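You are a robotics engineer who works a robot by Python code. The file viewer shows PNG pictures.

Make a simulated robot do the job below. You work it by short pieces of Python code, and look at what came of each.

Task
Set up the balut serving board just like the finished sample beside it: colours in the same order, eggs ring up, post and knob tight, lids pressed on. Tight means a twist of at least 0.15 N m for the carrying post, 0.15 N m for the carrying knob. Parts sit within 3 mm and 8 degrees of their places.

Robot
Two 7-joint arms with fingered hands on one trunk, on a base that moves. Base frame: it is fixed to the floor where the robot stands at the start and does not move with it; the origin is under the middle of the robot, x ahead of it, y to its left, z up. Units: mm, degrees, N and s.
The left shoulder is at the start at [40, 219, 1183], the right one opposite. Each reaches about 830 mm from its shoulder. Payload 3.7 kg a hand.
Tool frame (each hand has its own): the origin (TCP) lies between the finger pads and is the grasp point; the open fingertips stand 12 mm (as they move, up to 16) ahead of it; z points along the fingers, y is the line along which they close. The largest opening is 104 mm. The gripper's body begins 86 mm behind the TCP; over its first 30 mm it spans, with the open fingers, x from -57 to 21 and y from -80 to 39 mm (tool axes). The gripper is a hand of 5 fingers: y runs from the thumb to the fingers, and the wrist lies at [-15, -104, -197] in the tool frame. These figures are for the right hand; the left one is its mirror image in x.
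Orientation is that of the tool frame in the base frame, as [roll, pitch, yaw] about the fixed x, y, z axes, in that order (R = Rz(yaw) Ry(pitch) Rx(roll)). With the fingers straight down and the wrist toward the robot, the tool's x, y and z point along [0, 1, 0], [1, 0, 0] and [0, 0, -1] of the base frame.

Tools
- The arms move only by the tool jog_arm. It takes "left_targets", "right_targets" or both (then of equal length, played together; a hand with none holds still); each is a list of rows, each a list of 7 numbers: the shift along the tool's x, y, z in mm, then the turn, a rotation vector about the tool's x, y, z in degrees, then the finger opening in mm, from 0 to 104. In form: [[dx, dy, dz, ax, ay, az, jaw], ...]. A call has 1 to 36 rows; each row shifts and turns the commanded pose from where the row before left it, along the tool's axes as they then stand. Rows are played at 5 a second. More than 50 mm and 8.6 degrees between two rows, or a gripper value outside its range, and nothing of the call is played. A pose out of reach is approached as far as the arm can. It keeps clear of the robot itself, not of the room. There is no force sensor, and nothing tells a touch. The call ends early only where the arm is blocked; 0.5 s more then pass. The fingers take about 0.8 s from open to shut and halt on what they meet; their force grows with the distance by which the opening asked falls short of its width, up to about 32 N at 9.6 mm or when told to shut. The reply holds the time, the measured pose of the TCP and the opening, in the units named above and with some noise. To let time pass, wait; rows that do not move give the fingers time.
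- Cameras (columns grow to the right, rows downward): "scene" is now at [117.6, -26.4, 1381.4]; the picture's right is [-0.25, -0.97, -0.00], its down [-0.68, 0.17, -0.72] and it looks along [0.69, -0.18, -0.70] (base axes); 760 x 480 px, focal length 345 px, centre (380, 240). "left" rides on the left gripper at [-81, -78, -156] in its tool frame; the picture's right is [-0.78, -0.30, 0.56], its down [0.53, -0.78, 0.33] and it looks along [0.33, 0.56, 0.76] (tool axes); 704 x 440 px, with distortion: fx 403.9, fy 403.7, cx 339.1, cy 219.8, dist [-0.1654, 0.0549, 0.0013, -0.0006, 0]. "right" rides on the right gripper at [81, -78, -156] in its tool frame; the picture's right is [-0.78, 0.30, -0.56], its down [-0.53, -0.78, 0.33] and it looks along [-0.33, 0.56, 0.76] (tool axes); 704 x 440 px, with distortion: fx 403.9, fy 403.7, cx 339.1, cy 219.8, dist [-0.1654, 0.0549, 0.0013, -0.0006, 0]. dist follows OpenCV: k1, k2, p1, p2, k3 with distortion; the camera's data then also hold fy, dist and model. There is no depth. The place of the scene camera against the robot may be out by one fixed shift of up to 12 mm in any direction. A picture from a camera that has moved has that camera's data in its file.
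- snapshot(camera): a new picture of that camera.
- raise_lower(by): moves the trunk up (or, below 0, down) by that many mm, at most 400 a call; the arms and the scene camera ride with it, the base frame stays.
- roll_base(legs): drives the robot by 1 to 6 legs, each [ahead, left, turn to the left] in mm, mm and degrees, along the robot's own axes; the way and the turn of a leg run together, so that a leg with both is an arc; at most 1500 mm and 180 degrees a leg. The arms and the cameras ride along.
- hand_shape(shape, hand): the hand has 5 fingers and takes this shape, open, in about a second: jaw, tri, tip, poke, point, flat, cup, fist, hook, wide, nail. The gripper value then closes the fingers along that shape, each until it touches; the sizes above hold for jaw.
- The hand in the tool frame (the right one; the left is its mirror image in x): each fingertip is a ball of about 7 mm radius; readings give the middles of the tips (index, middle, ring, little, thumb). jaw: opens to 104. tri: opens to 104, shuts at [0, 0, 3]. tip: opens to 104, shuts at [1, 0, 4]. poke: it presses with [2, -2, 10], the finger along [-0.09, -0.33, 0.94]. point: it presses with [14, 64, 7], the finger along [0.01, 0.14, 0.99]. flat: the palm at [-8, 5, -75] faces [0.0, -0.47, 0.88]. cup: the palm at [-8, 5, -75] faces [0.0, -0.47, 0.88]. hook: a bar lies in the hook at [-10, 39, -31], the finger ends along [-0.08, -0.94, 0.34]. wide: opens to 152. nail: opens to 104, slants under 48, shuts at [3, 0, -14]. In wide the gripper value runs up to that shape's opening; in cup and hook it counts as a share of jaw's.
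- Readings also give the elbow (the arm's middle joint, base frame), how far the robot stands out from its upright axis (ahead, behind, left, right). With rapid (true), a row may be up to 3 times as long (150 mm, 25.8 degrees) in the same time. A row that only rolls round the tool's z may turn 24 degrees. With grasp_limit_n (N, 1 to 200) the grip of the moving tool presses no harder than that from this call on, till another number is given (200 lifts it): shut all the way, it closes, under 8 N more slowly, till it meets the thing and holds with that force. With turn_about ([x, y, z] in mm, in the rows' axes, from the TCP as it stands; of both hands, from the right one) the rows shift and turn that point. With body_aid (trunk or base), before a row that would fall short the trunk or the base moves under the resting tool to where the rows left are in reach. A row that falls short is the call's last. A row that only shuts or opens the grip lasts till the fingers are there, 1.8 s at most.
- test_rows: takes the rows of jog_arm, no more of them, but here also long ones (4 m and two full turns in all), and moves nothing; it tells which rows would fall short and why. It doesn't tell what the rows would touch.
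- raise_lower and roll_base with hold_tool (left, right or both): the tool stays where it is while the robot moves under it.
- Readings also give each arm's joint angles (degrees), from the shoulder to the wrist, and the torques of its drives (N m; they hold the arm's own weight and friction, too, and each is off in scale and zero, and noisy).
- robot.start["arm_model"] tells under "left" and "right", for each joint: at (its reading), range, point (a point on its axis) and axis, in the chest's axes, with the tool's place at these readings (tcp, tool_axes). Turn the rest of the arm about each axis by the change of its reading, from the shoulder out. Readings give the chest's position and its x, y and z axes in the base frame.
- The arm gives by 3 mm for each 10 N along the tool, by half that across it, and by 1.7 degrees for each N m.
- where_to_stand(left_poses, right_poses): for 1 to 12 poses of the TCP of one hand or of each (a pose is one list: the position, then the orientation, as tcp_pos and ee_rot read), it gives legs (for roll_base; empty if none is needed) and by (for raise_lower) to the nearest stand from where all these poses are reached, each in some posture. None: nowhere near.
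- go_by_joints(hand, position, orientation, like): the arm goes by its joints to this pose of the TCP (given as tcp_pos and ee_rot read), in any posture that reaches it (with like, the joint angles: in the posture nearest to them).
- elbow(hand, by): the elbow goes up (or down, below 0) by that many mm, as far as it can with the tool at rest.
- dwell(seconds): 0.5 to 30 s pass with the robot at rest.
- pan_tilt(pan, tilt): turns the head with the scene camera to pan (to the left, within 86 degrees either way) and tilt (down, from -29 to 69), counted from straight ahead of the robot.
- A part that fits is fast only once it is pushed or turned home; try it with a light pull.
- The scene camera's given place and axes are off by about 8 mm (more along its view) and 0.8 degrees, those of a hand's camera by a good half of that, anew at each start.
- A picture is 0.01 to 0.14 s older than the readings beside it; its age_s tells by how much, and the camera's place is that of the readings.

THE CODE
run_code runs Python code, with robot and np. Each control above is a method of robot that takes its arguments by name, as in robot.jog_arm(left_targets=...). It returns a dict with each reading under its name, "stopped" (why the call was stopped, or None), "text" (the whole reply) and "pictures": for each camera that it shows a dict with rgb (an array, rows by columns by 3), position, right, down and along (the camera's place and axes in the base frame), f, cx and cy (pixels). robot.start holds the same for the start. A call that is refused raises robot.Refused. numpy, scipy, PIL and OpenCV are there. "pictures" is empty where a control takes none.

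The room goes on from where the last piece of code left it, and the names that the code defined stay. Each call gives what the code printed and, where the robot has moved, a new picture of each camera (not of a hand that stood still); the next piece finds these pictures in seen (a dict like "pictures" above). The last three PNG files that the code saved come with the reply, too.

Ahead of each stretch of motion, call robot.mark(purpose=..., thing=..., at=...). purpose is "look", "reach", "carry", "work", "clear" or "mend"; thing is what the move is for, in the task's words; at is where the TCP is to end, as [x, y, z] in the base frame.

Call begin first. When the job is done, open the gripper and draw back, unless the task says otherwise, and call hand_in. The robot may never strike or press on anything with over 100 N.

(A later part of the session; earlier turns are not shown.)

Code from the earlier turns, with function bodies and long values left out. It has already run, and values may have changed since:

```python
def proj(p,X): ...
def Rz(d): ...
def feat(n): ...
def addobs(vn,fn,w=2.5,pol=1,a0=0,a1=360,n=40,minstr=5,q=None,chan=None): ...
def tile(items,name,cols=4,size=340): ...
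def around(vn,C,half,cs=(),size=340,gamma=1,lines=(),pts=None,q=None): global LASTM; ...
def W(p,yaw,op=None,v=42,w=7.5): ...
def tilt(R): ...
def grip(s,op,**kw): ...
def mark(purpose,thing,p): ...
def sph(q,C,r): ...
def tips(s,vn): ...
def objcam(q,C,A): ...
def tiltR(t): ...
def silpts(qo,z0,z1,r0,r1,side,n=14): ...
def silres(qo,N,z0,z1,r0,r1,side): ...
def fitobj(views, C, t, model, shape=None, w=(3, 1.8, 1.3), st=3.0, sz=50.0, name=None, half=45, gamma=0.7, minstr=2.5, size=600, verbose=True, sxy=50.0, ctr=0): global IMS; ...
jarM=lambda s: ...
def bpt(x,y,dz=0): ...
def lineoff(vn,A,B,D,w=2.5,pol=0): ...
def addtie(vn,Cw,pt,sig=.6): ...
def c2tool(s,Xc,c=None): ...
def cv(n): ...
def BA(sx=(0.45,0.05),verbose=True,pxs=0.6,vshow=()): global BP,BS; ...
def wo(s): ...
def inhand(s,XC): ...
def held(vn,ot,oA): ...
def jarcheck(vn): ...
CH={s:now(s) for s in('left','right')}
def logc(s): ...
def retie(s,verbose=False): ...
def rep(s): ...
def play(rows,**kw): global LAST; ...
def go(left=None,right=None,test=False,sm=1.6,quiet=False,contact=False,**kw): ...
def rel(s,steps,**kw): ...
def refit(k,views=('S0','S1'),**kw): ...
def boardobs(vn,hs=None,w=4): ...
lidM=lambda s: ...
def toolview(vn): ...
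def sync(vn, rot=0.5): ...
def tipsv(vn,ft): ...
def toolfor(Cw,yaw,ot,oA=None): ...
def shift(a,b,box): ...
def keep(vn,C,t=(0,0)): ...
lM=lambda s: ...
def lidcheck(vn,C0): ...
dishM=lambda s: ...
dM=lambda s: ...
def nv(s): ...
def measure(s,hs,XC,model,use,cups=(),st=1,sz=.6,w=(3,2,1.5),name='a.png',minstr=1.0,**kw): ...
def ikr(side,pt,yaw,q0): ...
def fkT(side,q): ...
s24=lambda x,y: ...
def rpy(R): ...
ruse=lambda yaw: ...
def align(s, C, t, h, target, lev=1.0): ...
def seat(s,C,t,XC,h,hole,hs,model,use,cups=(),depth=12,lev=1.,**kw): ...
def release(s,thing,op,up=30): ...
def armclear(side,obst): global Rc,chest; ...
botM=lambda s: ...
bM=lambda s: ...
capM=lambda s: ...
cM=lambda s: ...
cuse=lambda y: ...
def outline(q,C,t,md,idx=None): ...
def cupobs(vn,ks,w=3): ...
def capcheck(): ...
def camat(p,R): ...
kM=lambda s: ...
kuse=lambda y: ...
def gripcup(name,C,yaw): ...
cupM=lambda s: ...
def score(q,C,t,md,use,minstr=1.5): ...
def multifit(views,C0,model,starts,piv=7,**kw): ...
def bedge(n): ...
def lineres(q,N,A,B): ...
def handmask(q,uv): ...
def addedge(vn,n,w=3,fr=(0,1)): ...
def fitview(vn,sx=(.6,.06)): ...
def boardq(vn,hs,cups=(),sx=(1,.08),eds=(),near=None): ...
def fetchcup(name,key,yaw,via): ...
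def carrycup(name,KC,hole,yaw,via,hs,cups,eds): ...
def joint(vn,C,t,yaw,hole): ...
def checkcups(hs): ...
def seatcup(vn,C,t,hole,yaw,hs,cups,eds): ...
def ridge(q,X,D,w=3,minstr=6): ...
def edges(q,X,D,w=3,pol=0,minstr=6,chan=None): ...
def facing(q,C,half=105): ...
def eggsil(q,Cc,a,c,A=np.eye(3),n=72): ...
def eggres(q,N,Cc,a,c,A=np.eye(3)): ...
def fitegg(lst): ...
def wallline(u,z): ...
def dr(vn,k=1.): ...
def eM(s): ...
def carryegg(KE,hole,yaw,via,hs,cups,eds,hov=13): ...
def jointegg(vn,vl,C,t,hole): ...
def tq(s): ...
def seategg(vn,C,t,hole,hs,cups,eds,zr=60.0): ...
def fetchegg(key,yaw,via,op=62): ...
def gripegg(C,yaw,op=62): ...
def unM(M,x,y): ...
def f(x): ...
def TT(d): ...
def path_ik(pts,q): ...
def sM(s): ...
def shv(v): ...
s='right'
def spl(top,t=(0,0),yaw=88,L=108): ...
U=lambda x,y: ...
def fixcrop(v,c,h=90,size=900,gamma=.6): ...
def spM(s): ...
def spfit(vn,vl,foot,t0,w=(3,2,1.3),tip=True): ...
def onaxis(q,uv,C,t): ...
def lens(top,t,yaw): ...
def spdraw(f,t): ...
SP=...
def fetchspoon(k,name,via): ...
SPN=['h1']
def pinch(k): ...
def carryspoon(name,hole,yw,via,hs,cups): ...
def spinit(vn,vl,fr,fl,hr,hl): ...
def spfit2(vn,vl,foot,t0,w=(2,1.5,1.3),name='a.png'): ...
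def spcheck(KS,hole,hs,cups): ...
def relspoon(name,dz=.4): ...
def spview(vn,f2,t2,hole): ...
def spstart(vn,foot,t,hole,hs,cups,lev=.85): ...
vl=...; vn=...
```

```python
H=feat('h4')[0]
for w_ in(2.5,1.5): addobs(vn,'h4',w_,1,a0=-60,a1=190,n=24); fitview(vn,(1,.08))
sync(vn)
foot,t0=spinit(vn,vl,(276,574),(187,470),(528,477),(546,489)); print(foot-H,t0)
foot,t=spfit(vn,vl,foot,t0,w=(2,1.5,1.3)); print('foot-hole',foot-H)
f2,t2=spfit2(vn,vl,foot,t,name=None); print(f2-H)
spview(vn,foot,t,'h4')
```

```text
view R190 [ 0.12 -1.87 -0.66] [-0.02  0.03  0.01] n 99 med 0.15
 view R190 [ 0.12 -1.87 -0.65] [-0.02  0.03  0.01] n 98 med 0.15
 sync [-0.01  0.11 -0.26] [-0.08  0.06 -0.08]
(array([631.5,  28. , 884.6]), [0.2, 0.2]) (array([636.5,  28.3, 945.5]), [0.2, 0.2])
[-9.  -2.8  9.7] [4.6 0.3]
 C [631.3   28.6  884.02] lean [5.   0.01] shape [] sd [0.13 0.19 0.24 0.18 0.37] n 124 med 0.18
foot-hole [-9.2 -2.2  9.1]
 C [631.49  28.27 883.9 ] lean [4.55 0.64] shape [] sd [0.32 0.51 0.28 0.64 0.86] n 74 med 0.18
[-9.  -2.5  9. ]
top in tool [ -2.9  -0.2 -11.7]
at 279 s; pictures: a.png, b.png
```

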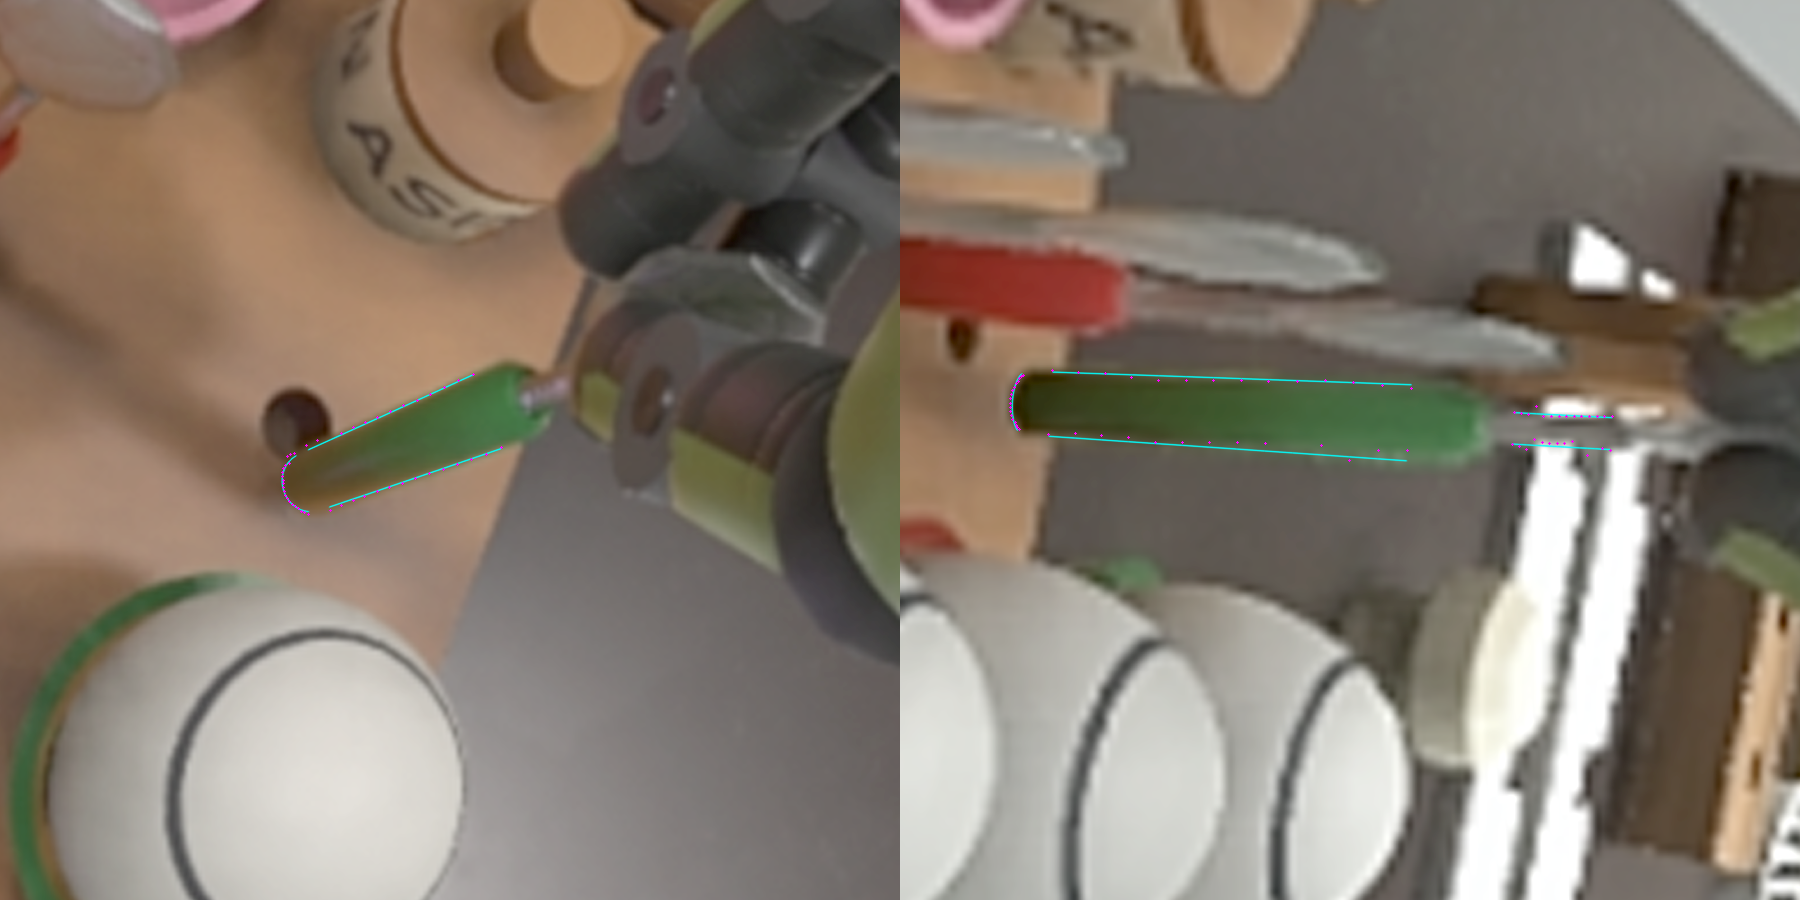

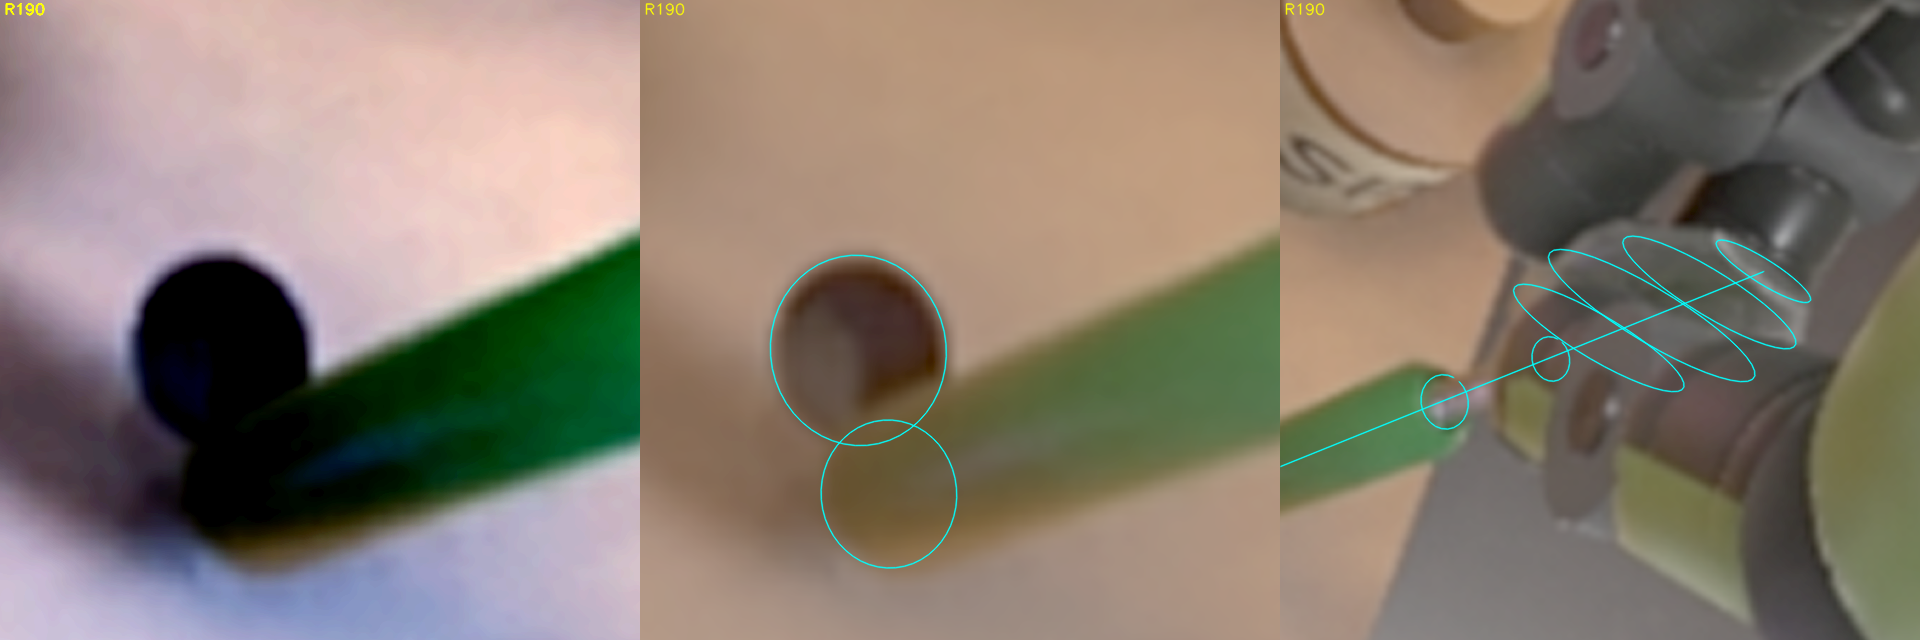

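```python
top=foot+tiltR(t)@[0,0,111.4]
def lens2(top,t,yaw): return lens(top,t,yaw)
ims=[around(vn,top-[0,0,10],16,size=480,gamma=.6)]+[around(vn,top-[0,0,10],16,size=480,gamma=.6,lines=lens(top,t,y)) for y in(-12,-6,0)]
for v,h in[('R181','h1'),('R181','h2'),('R190','h2'),('R190','h3')]:
    tp_=feat(h)[0]+[0,0,97.]; ims.append(around(v,tp_-[0,0,10],16,size=480,gamma=.6,lines=lens(tp_,(0,0),0)[:1]))
tile(ims,'a.png',4,480)
```

```text
at 279 s; pictures: a.png
```

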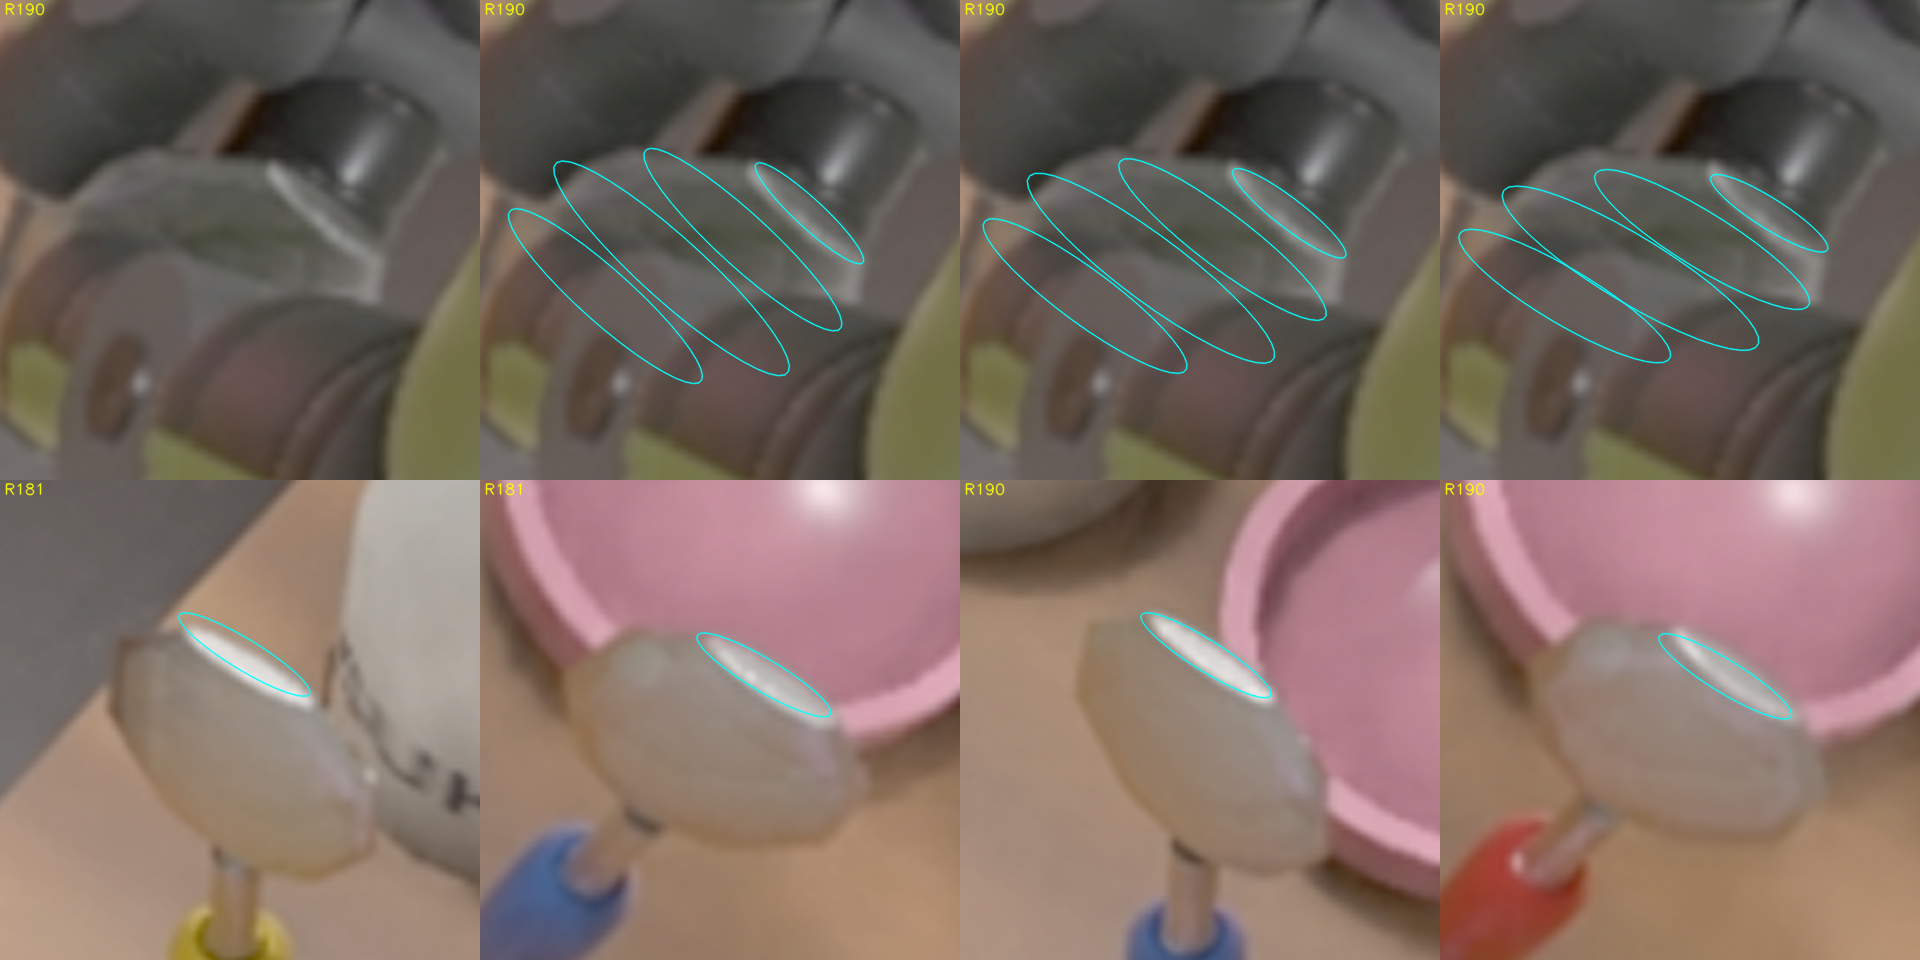

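```python
foot=H+[-9.1,-2.3,9.1]; t=np.array([4.8,.2])
KS=keep(vn,foot,t); p,R=align(s,foot,t,0,H,.9); Z=Rz(9); p=H+Z@(p-H); R=Z@R
go(right=[W(p+[0,0,5.5],R,v=3.5,w=3),W(p+[0,0,3],R,v=2.5)],sm=1)
vn,vl,f0,t0=spcheck(KS,'h4',[],['d1','kY','kB','kR']); sync(vn)
```

```text
right cmd [642.4  33.8 977.7] yaw 8.9 | cam-cmd [-0.2 -1.9  0.3] read-cmd [-0.2 -1.3 -0.2] rot [-0.1, -0.18, -0.13] | open 1.6 q [101, 20, -104, 117, 52, -77, 97] elb [528.0, -287.0, 1234.0]
 view R192 [-0.52 -0.31  0.88] [0.02 0.01 0.1 ] n 84 med 0.15
 view L193 [ 0.18  1.49 -1.18] [ 0.06 -0.01  0.02] n 91 med 0.09
exp [ 0.3 -1.6  4.2] [0.3 0.1]
 sync [-0.03 -1.53  1.21] [-0.08 -0.17 -0.03]
at 280 s; pictures: scene, right, a.png
```

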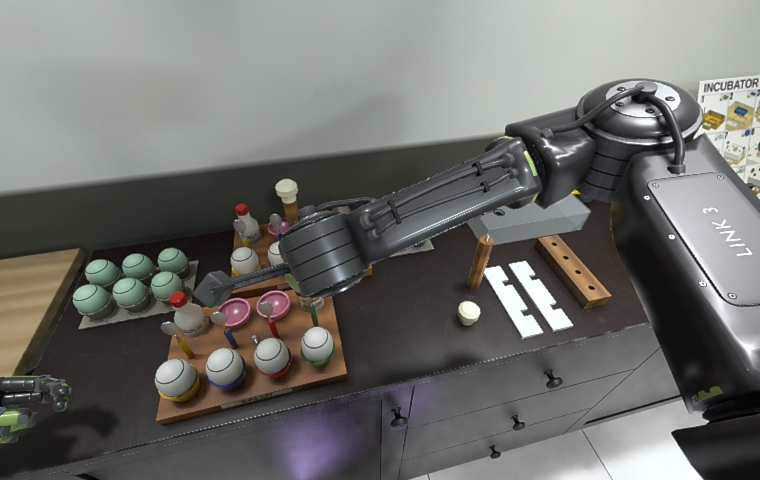

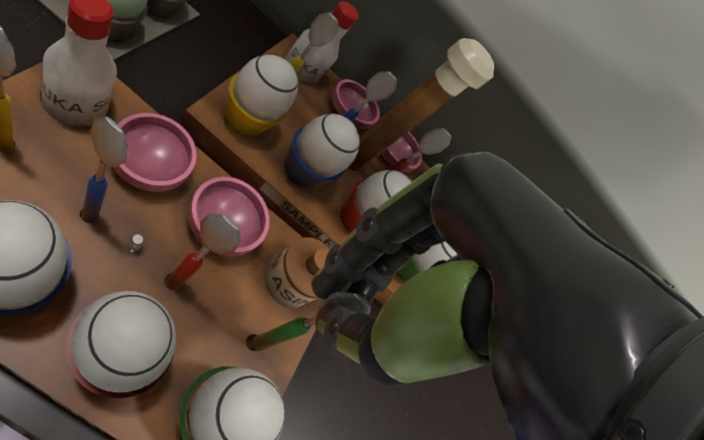

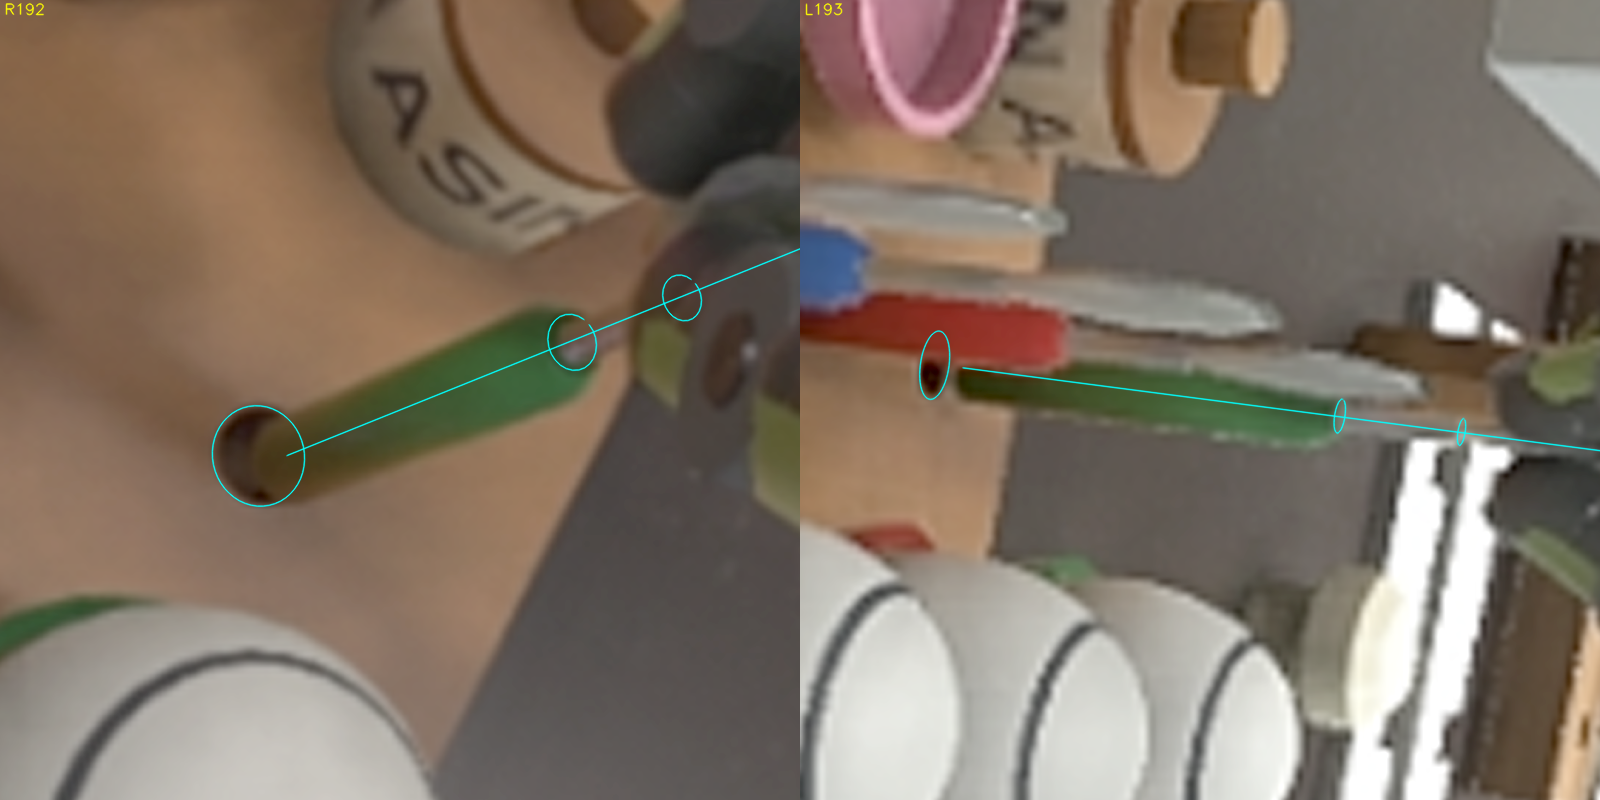

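```python
foot=f0+[-.4,-.6,0]; KS=keep(vn,foot,t0)
rel(s,[([.1,2.1,-1.2],None,None,2),([0,0,-6.3],None,None,3)],sm=1,contact=True)
vn,vl,f0,t0=spcheck(KS,'h4',[],['d1','kY','kB','kR'])
```

```text
right cmd [642.4  34.3 971.4] yaw 8.9 | cam-cmd [-0.8  0.5  2.5] read-cmd [-0.5 -0.1  2.2] rot [0.09, -0.26, -0.21] | open 2.0 q [100, 19, -104, 116, 51, -77, 97] elb [530.0, -281.0, 1232.0]
 view R194 [-0.27 -0.23 -0.21] [0.   0.03 0.09] n 83 med 0.17
 view L195 [ 0.33  1.61 -1.23] [ 0.06 -0.01  0.03] n 94 med 0.10
exp [-0.2  1.1 -0.9] [0.1 0. ]
at 282 s; pictures: scene, right, a.png
```

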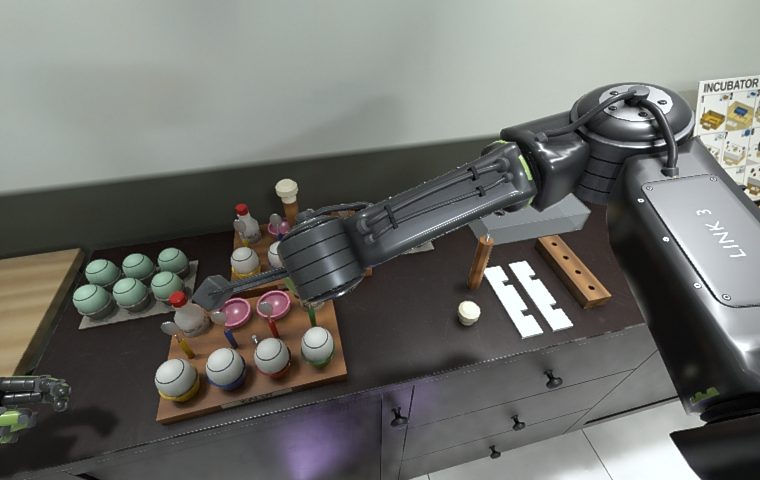

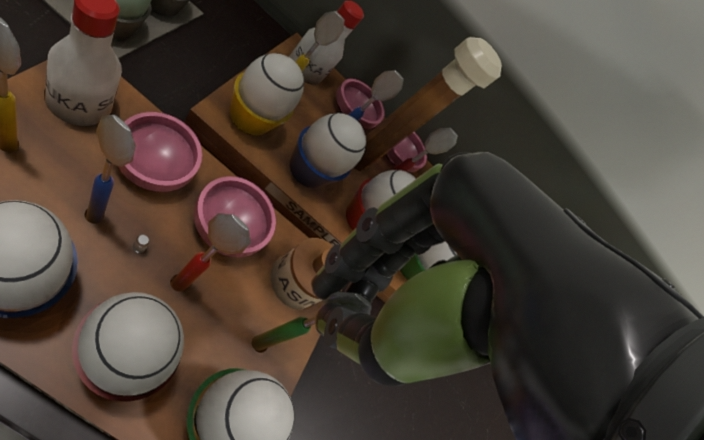

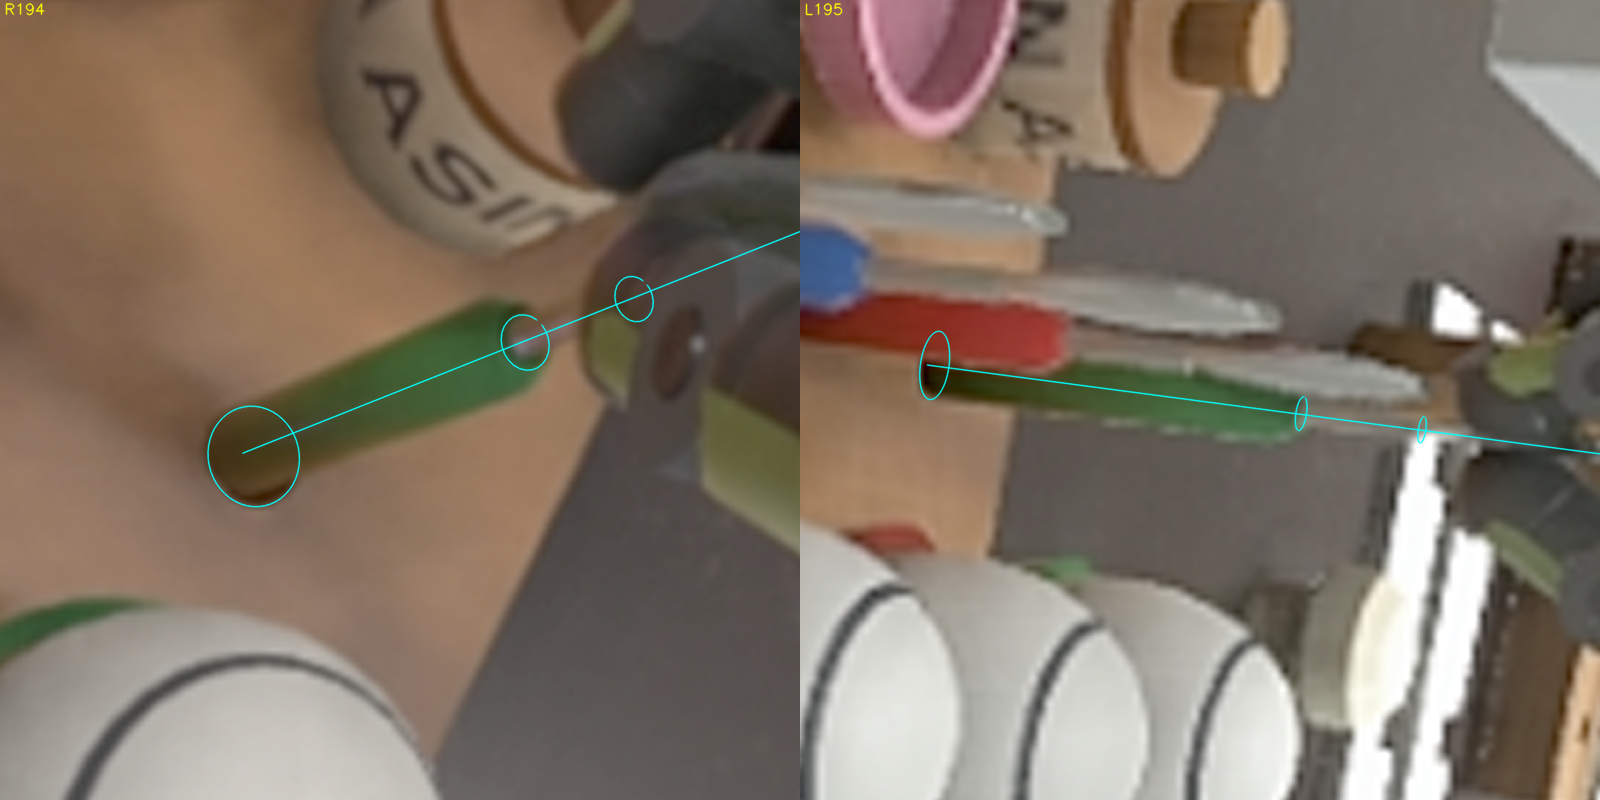

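```python
print(tq(s))
rel(s,[([0,-.3,2.4],None,None,3),([-.1,-1.0,0],None,None,1.5),([0,0,-4],None,None,2.5)],sm=1,contact=True); print(tq(s))
vn,vl,f0,t0=spcheck(KS,'h4',[],['d1','kY','kB','kR'])
```

```text
[12.73, 1.57, 3.37, -0.43, -0.41, -0.03, 0.18]
right cmd [642.3  33.  969.8] yaw 8.9 | cam-cmd [-1.1  0.8  2.7] read-cmd [-0.2 -0.8  2.3] rot [0.16, -0.38, 0.32] | open 2.0 q [100, 20, -105, 117, 50, -77, 97] elb [531.0, -288.0, 1234.0]
[11.27, 1.37, 2.57, 0.11, -0.13, 0.02, 0.14]
 view R196 [ 0.48 -0.35  0.47] [ 0.02 -0.02  0.12] n 85 med 0.15
 view L197 [ 0.2   1.45 -1.15] [ 0.06 -0.01  0.02] n 97 med 0.10
exp [ 0.7  0.1 -1.6] [-0.  -0.1]
at 283 s; pictures: scene, a.png
```

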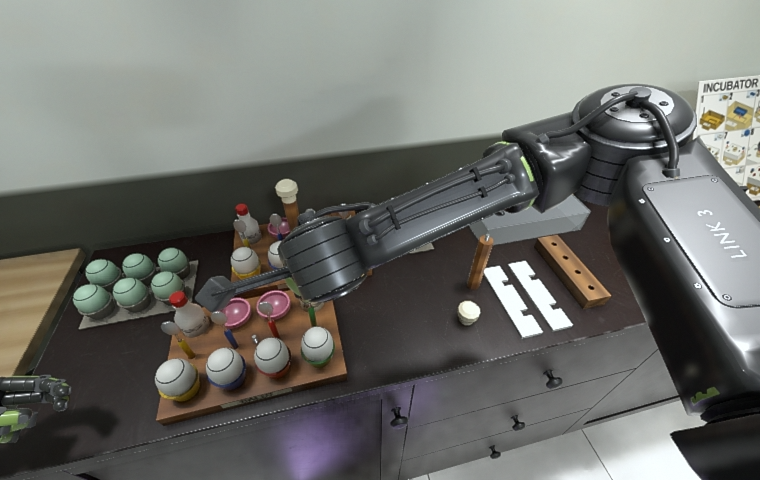

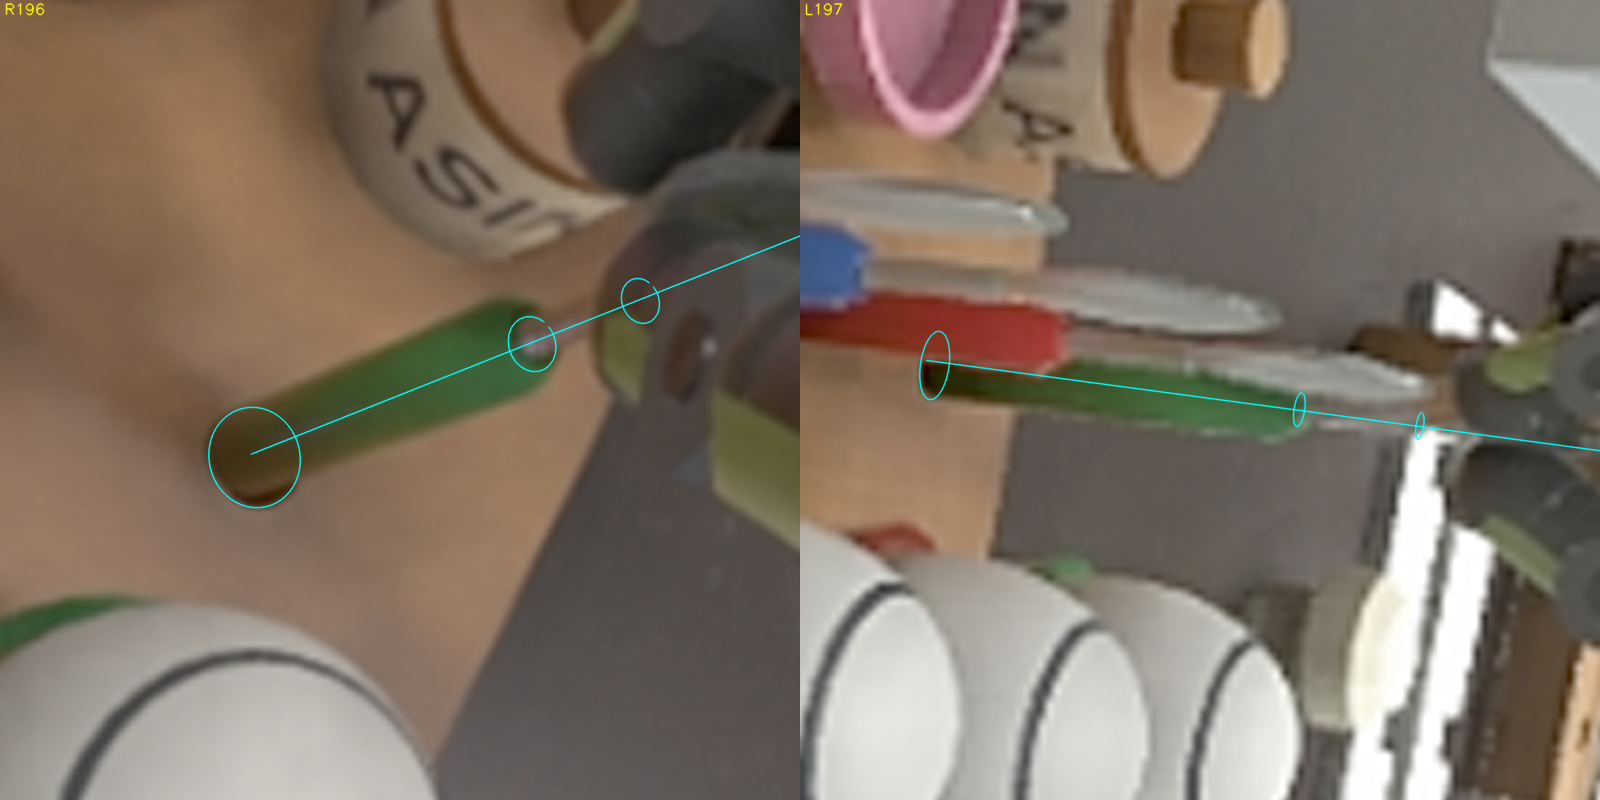

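```python
def enh(im,k=3): 
    im=im.astype(float); return np.clip((im-im.mean((0,1)))*k+128,0,255).astype(np.uint8)
ims=[enh(around(v,H,11,size=480,gamma=.6)) for v in('R190','R192','R194','R196')]+[around(v,H,11,[feat('h4'),(H,4.3)],size=480,gamma=.6) for v in('R190','R192','R194','R196')]
tile(ims,'a.png',4,480)
q=cv(vn); c=proj(q,H)[0]; print((proj(q,np.array([H+[1,0,0],H+[0,1,0],H+[0,0,1]]))-c)*LASTM[0,0])
```

```text
[[ 10.4 -17.5]
 [-16.6 -12.3]
 [  9.   -3.5]]
at 283 s; pictures: a.png
```

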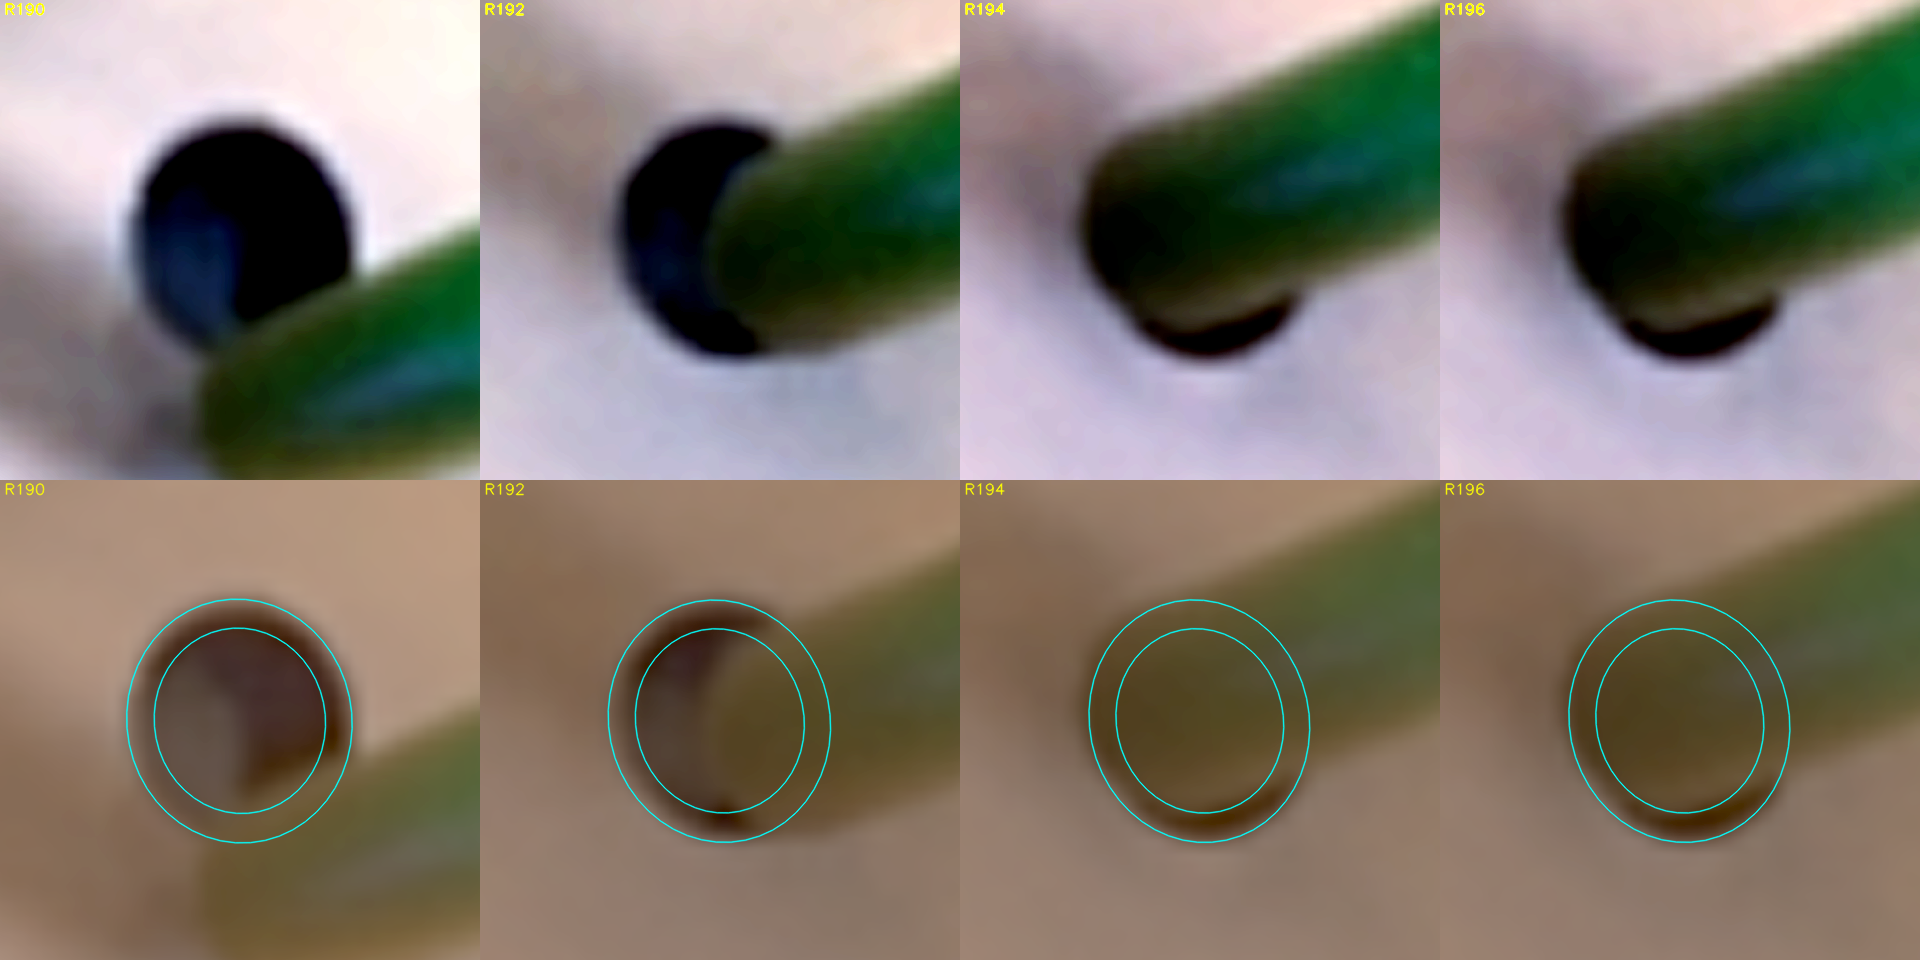

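```python
mark('mend','green spoon',H+[0,0,85])
rel(s,[([0,0,6.3],None,None,3)],sm=1,contact=False); print(tq(s))
vn,vl,f0,t0=spcheck(KS,'h4',[],['d1','kY','kB','kR'])
for w_ in(2.5,1.5): addobs(vn,'h4',w_,1,a0=100,a1=260,n=24); fitview(vn,(1,.08))
f0,t0=held(vn,*inhand(s,KS)); print(f0-H)
tile([enh(around(vn,H,11,size=600,gamma=.6)),around(vn,H,11,[feat('h4'),(f0,4.7)],size=600,gamma=.6),around(vl,H,16,[feat('h4'),(f0,4.4)],size=600,gamma=.6)],'b.png',3,600)
```

```text
right cmd [642.3  33.  976.1] yaw 8.9 | cam-cmd [-1.3  1.  -0.6] read-cmd [-0.6  0.  -0.4] rot [-0.06, -0.15, 0.34] | open 0.2 q [100, 20, -104, 117, 51, -77, 97] elb [531.0, -288.0, 1233.0]
[15.27, 0.79, 5.36, -0.27, -0.78, -0.17, 0.22]
 view R198 [ 0.74 -1.16 -0.97] [-0.01  0.03  0.11] n 88 med 0.15
 view L199 [ 0.26  1.5  -1.29] [ 0.06 -0.01  0.02] n 93 med 0.09
exp [ 0.1 -1.  -0. ] [0.2 0.2]
 view R198 [ 0.66 -1.15 -0.98] [0.   0.02 0.08] n 110 med 0.16
 view R198 [ 0.65 -1.15 -1.01] [0.01 0.02 0.08] n 106 med 0.14
[ 0.  -1.  -0.1]
at 284 s; pictures: scene, a.png, b.png
```

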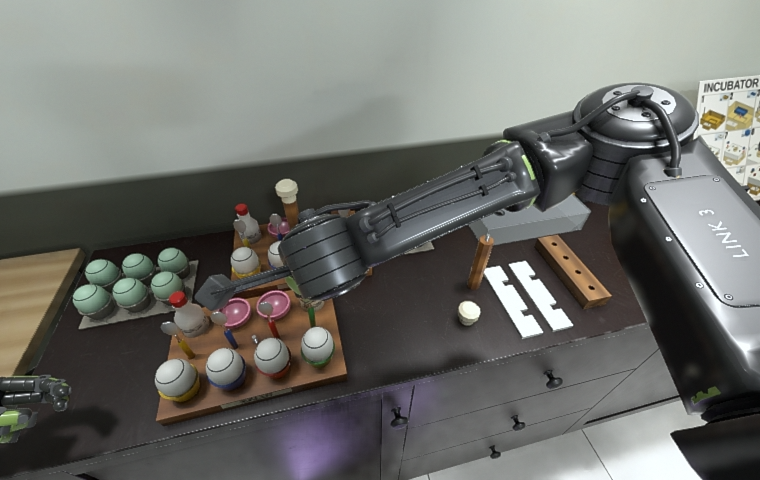

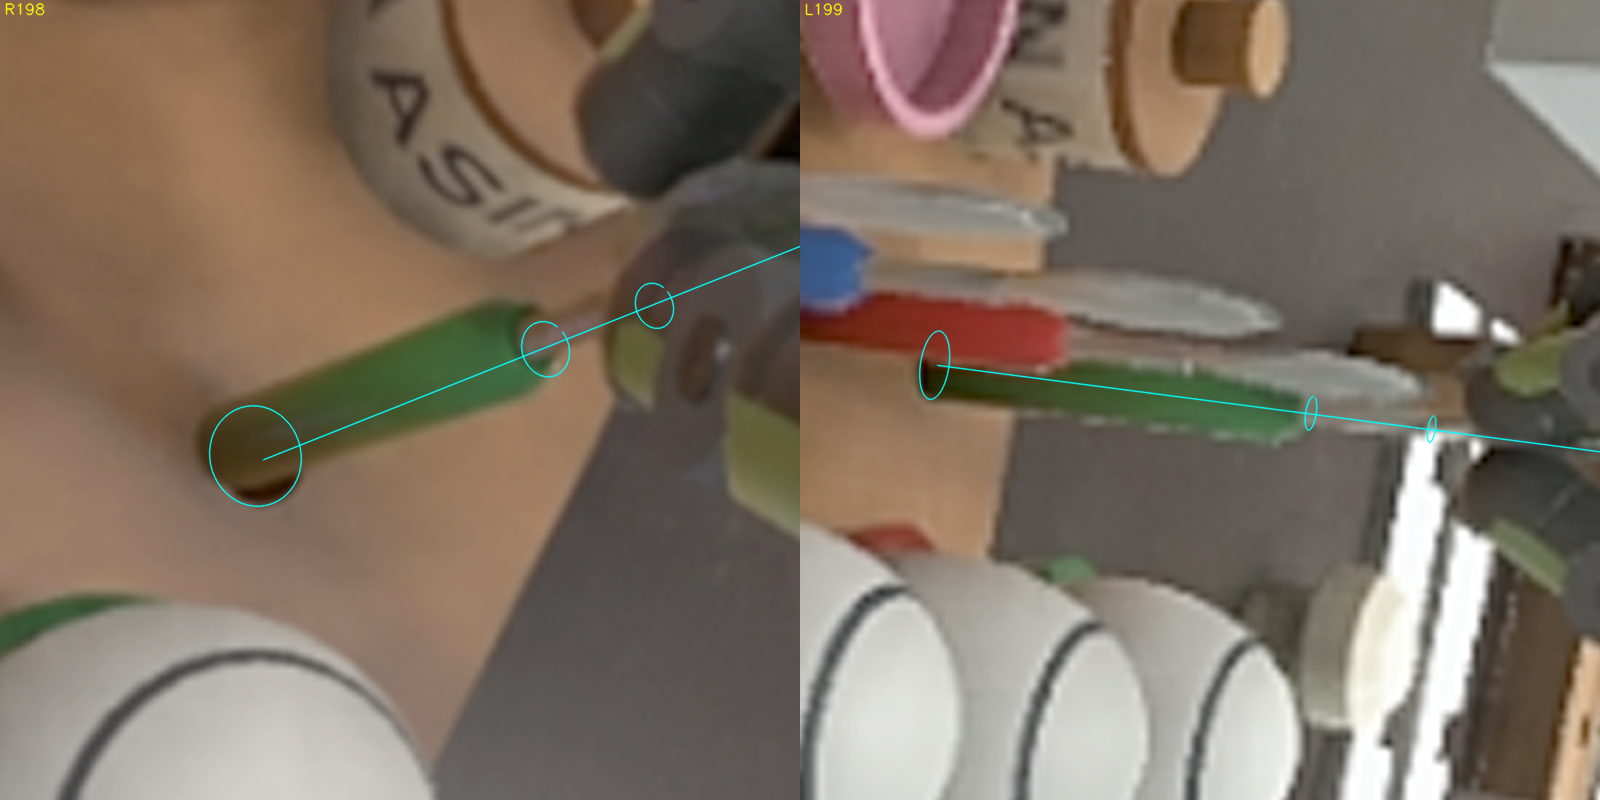

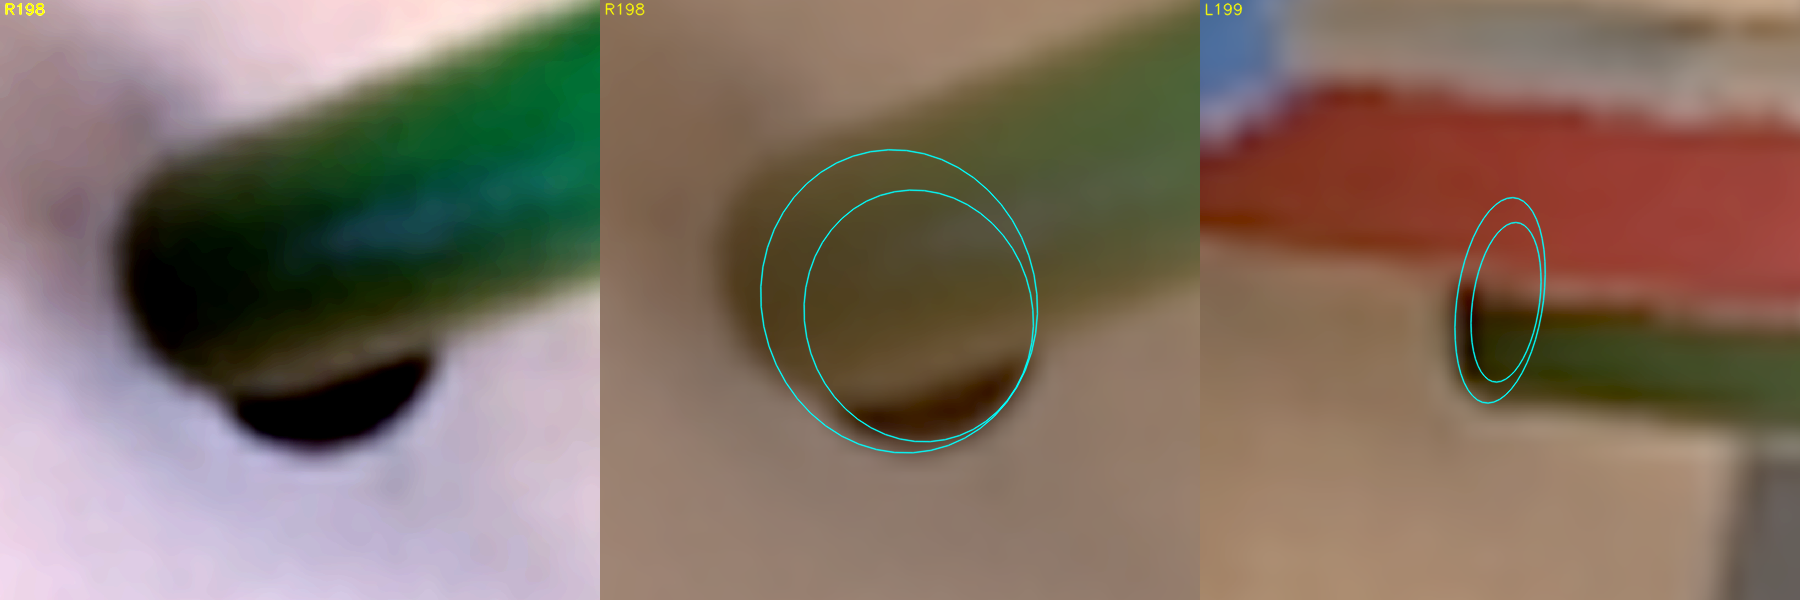

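```python
sync(vn); foot=H+[-1.1,3.1,1.0]; t=np.array([.8,-2.2]); KS=keep(vn,foot,t); p,R=align(s,foot,t,0,H,.8)
go(right=[W(CH[s][0]+[0,0,2],CH[s][1],v=3),W(p+[0,0,3],R,v=2.5,w=1.2),W(p+[0,0,1.6],R,v=2)],sm=1)
def tiplook(KS):
    vn,vl,f0,t0=spcheck(KS,'h4',[],['d1','kY','kB','kR'])
    for w_ in(2.5,1.5): addobs(vn,'h4',w_,1,a0=60,a1=220,n=24); fitview(vn,(1,.08))
    f0,t0=held(vn,*inhand(s,KS)); print(f0-H)
    tile([enh(around(vn,H,11,size=600,gamma=.6)),around(vn,H,11,[feat('h4'),(f0,4.6)],size=600,gamma=.6),around(vl,H,16,[feat('h4'),(f0,4.4)],size=600,gamma=.6)],'b.png',3,600)
    return vn,vl,f0,t0
vn,vl,f0,t0=tiplook(KS)
```

```text
sync [-0.    0.47 -1.49] [-0.05 -0.13  0.41]
right cmd [642.3  33.4 975.2] yaw 9.3 | cam-cmd [-0.4 -0.7  1.2] read-cmd [0.9 1.6 0.4] rot [0.03, 0.02, 0.09] | open 0.1 q [100, 18, -104, 116, 51, -79, 96] elb [534.0, -283.0, 1235.0]
 view R200 [-1.13  1.37  0.16] [0.08 0.02 0.06] n 75 med 0.15
 view L201 [ 0.18  1.38 -1.16] [ 0.06 -0.01  0.02] n 90 med 0.09
exp [-1.2  1.7  2.9] [ 0.3 -0.6]
 view R200 [-1.17  1.36  0.18] [0.09 0.02 0.04] n 90 med 0.16
 view R200 [-1.17  1.37  0.16] [0.09 0.02 0.04] n 86 med 0.16
[-1.2  1.7  2.9]
at 285 s; pictures: scene, a.png, b.png
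```

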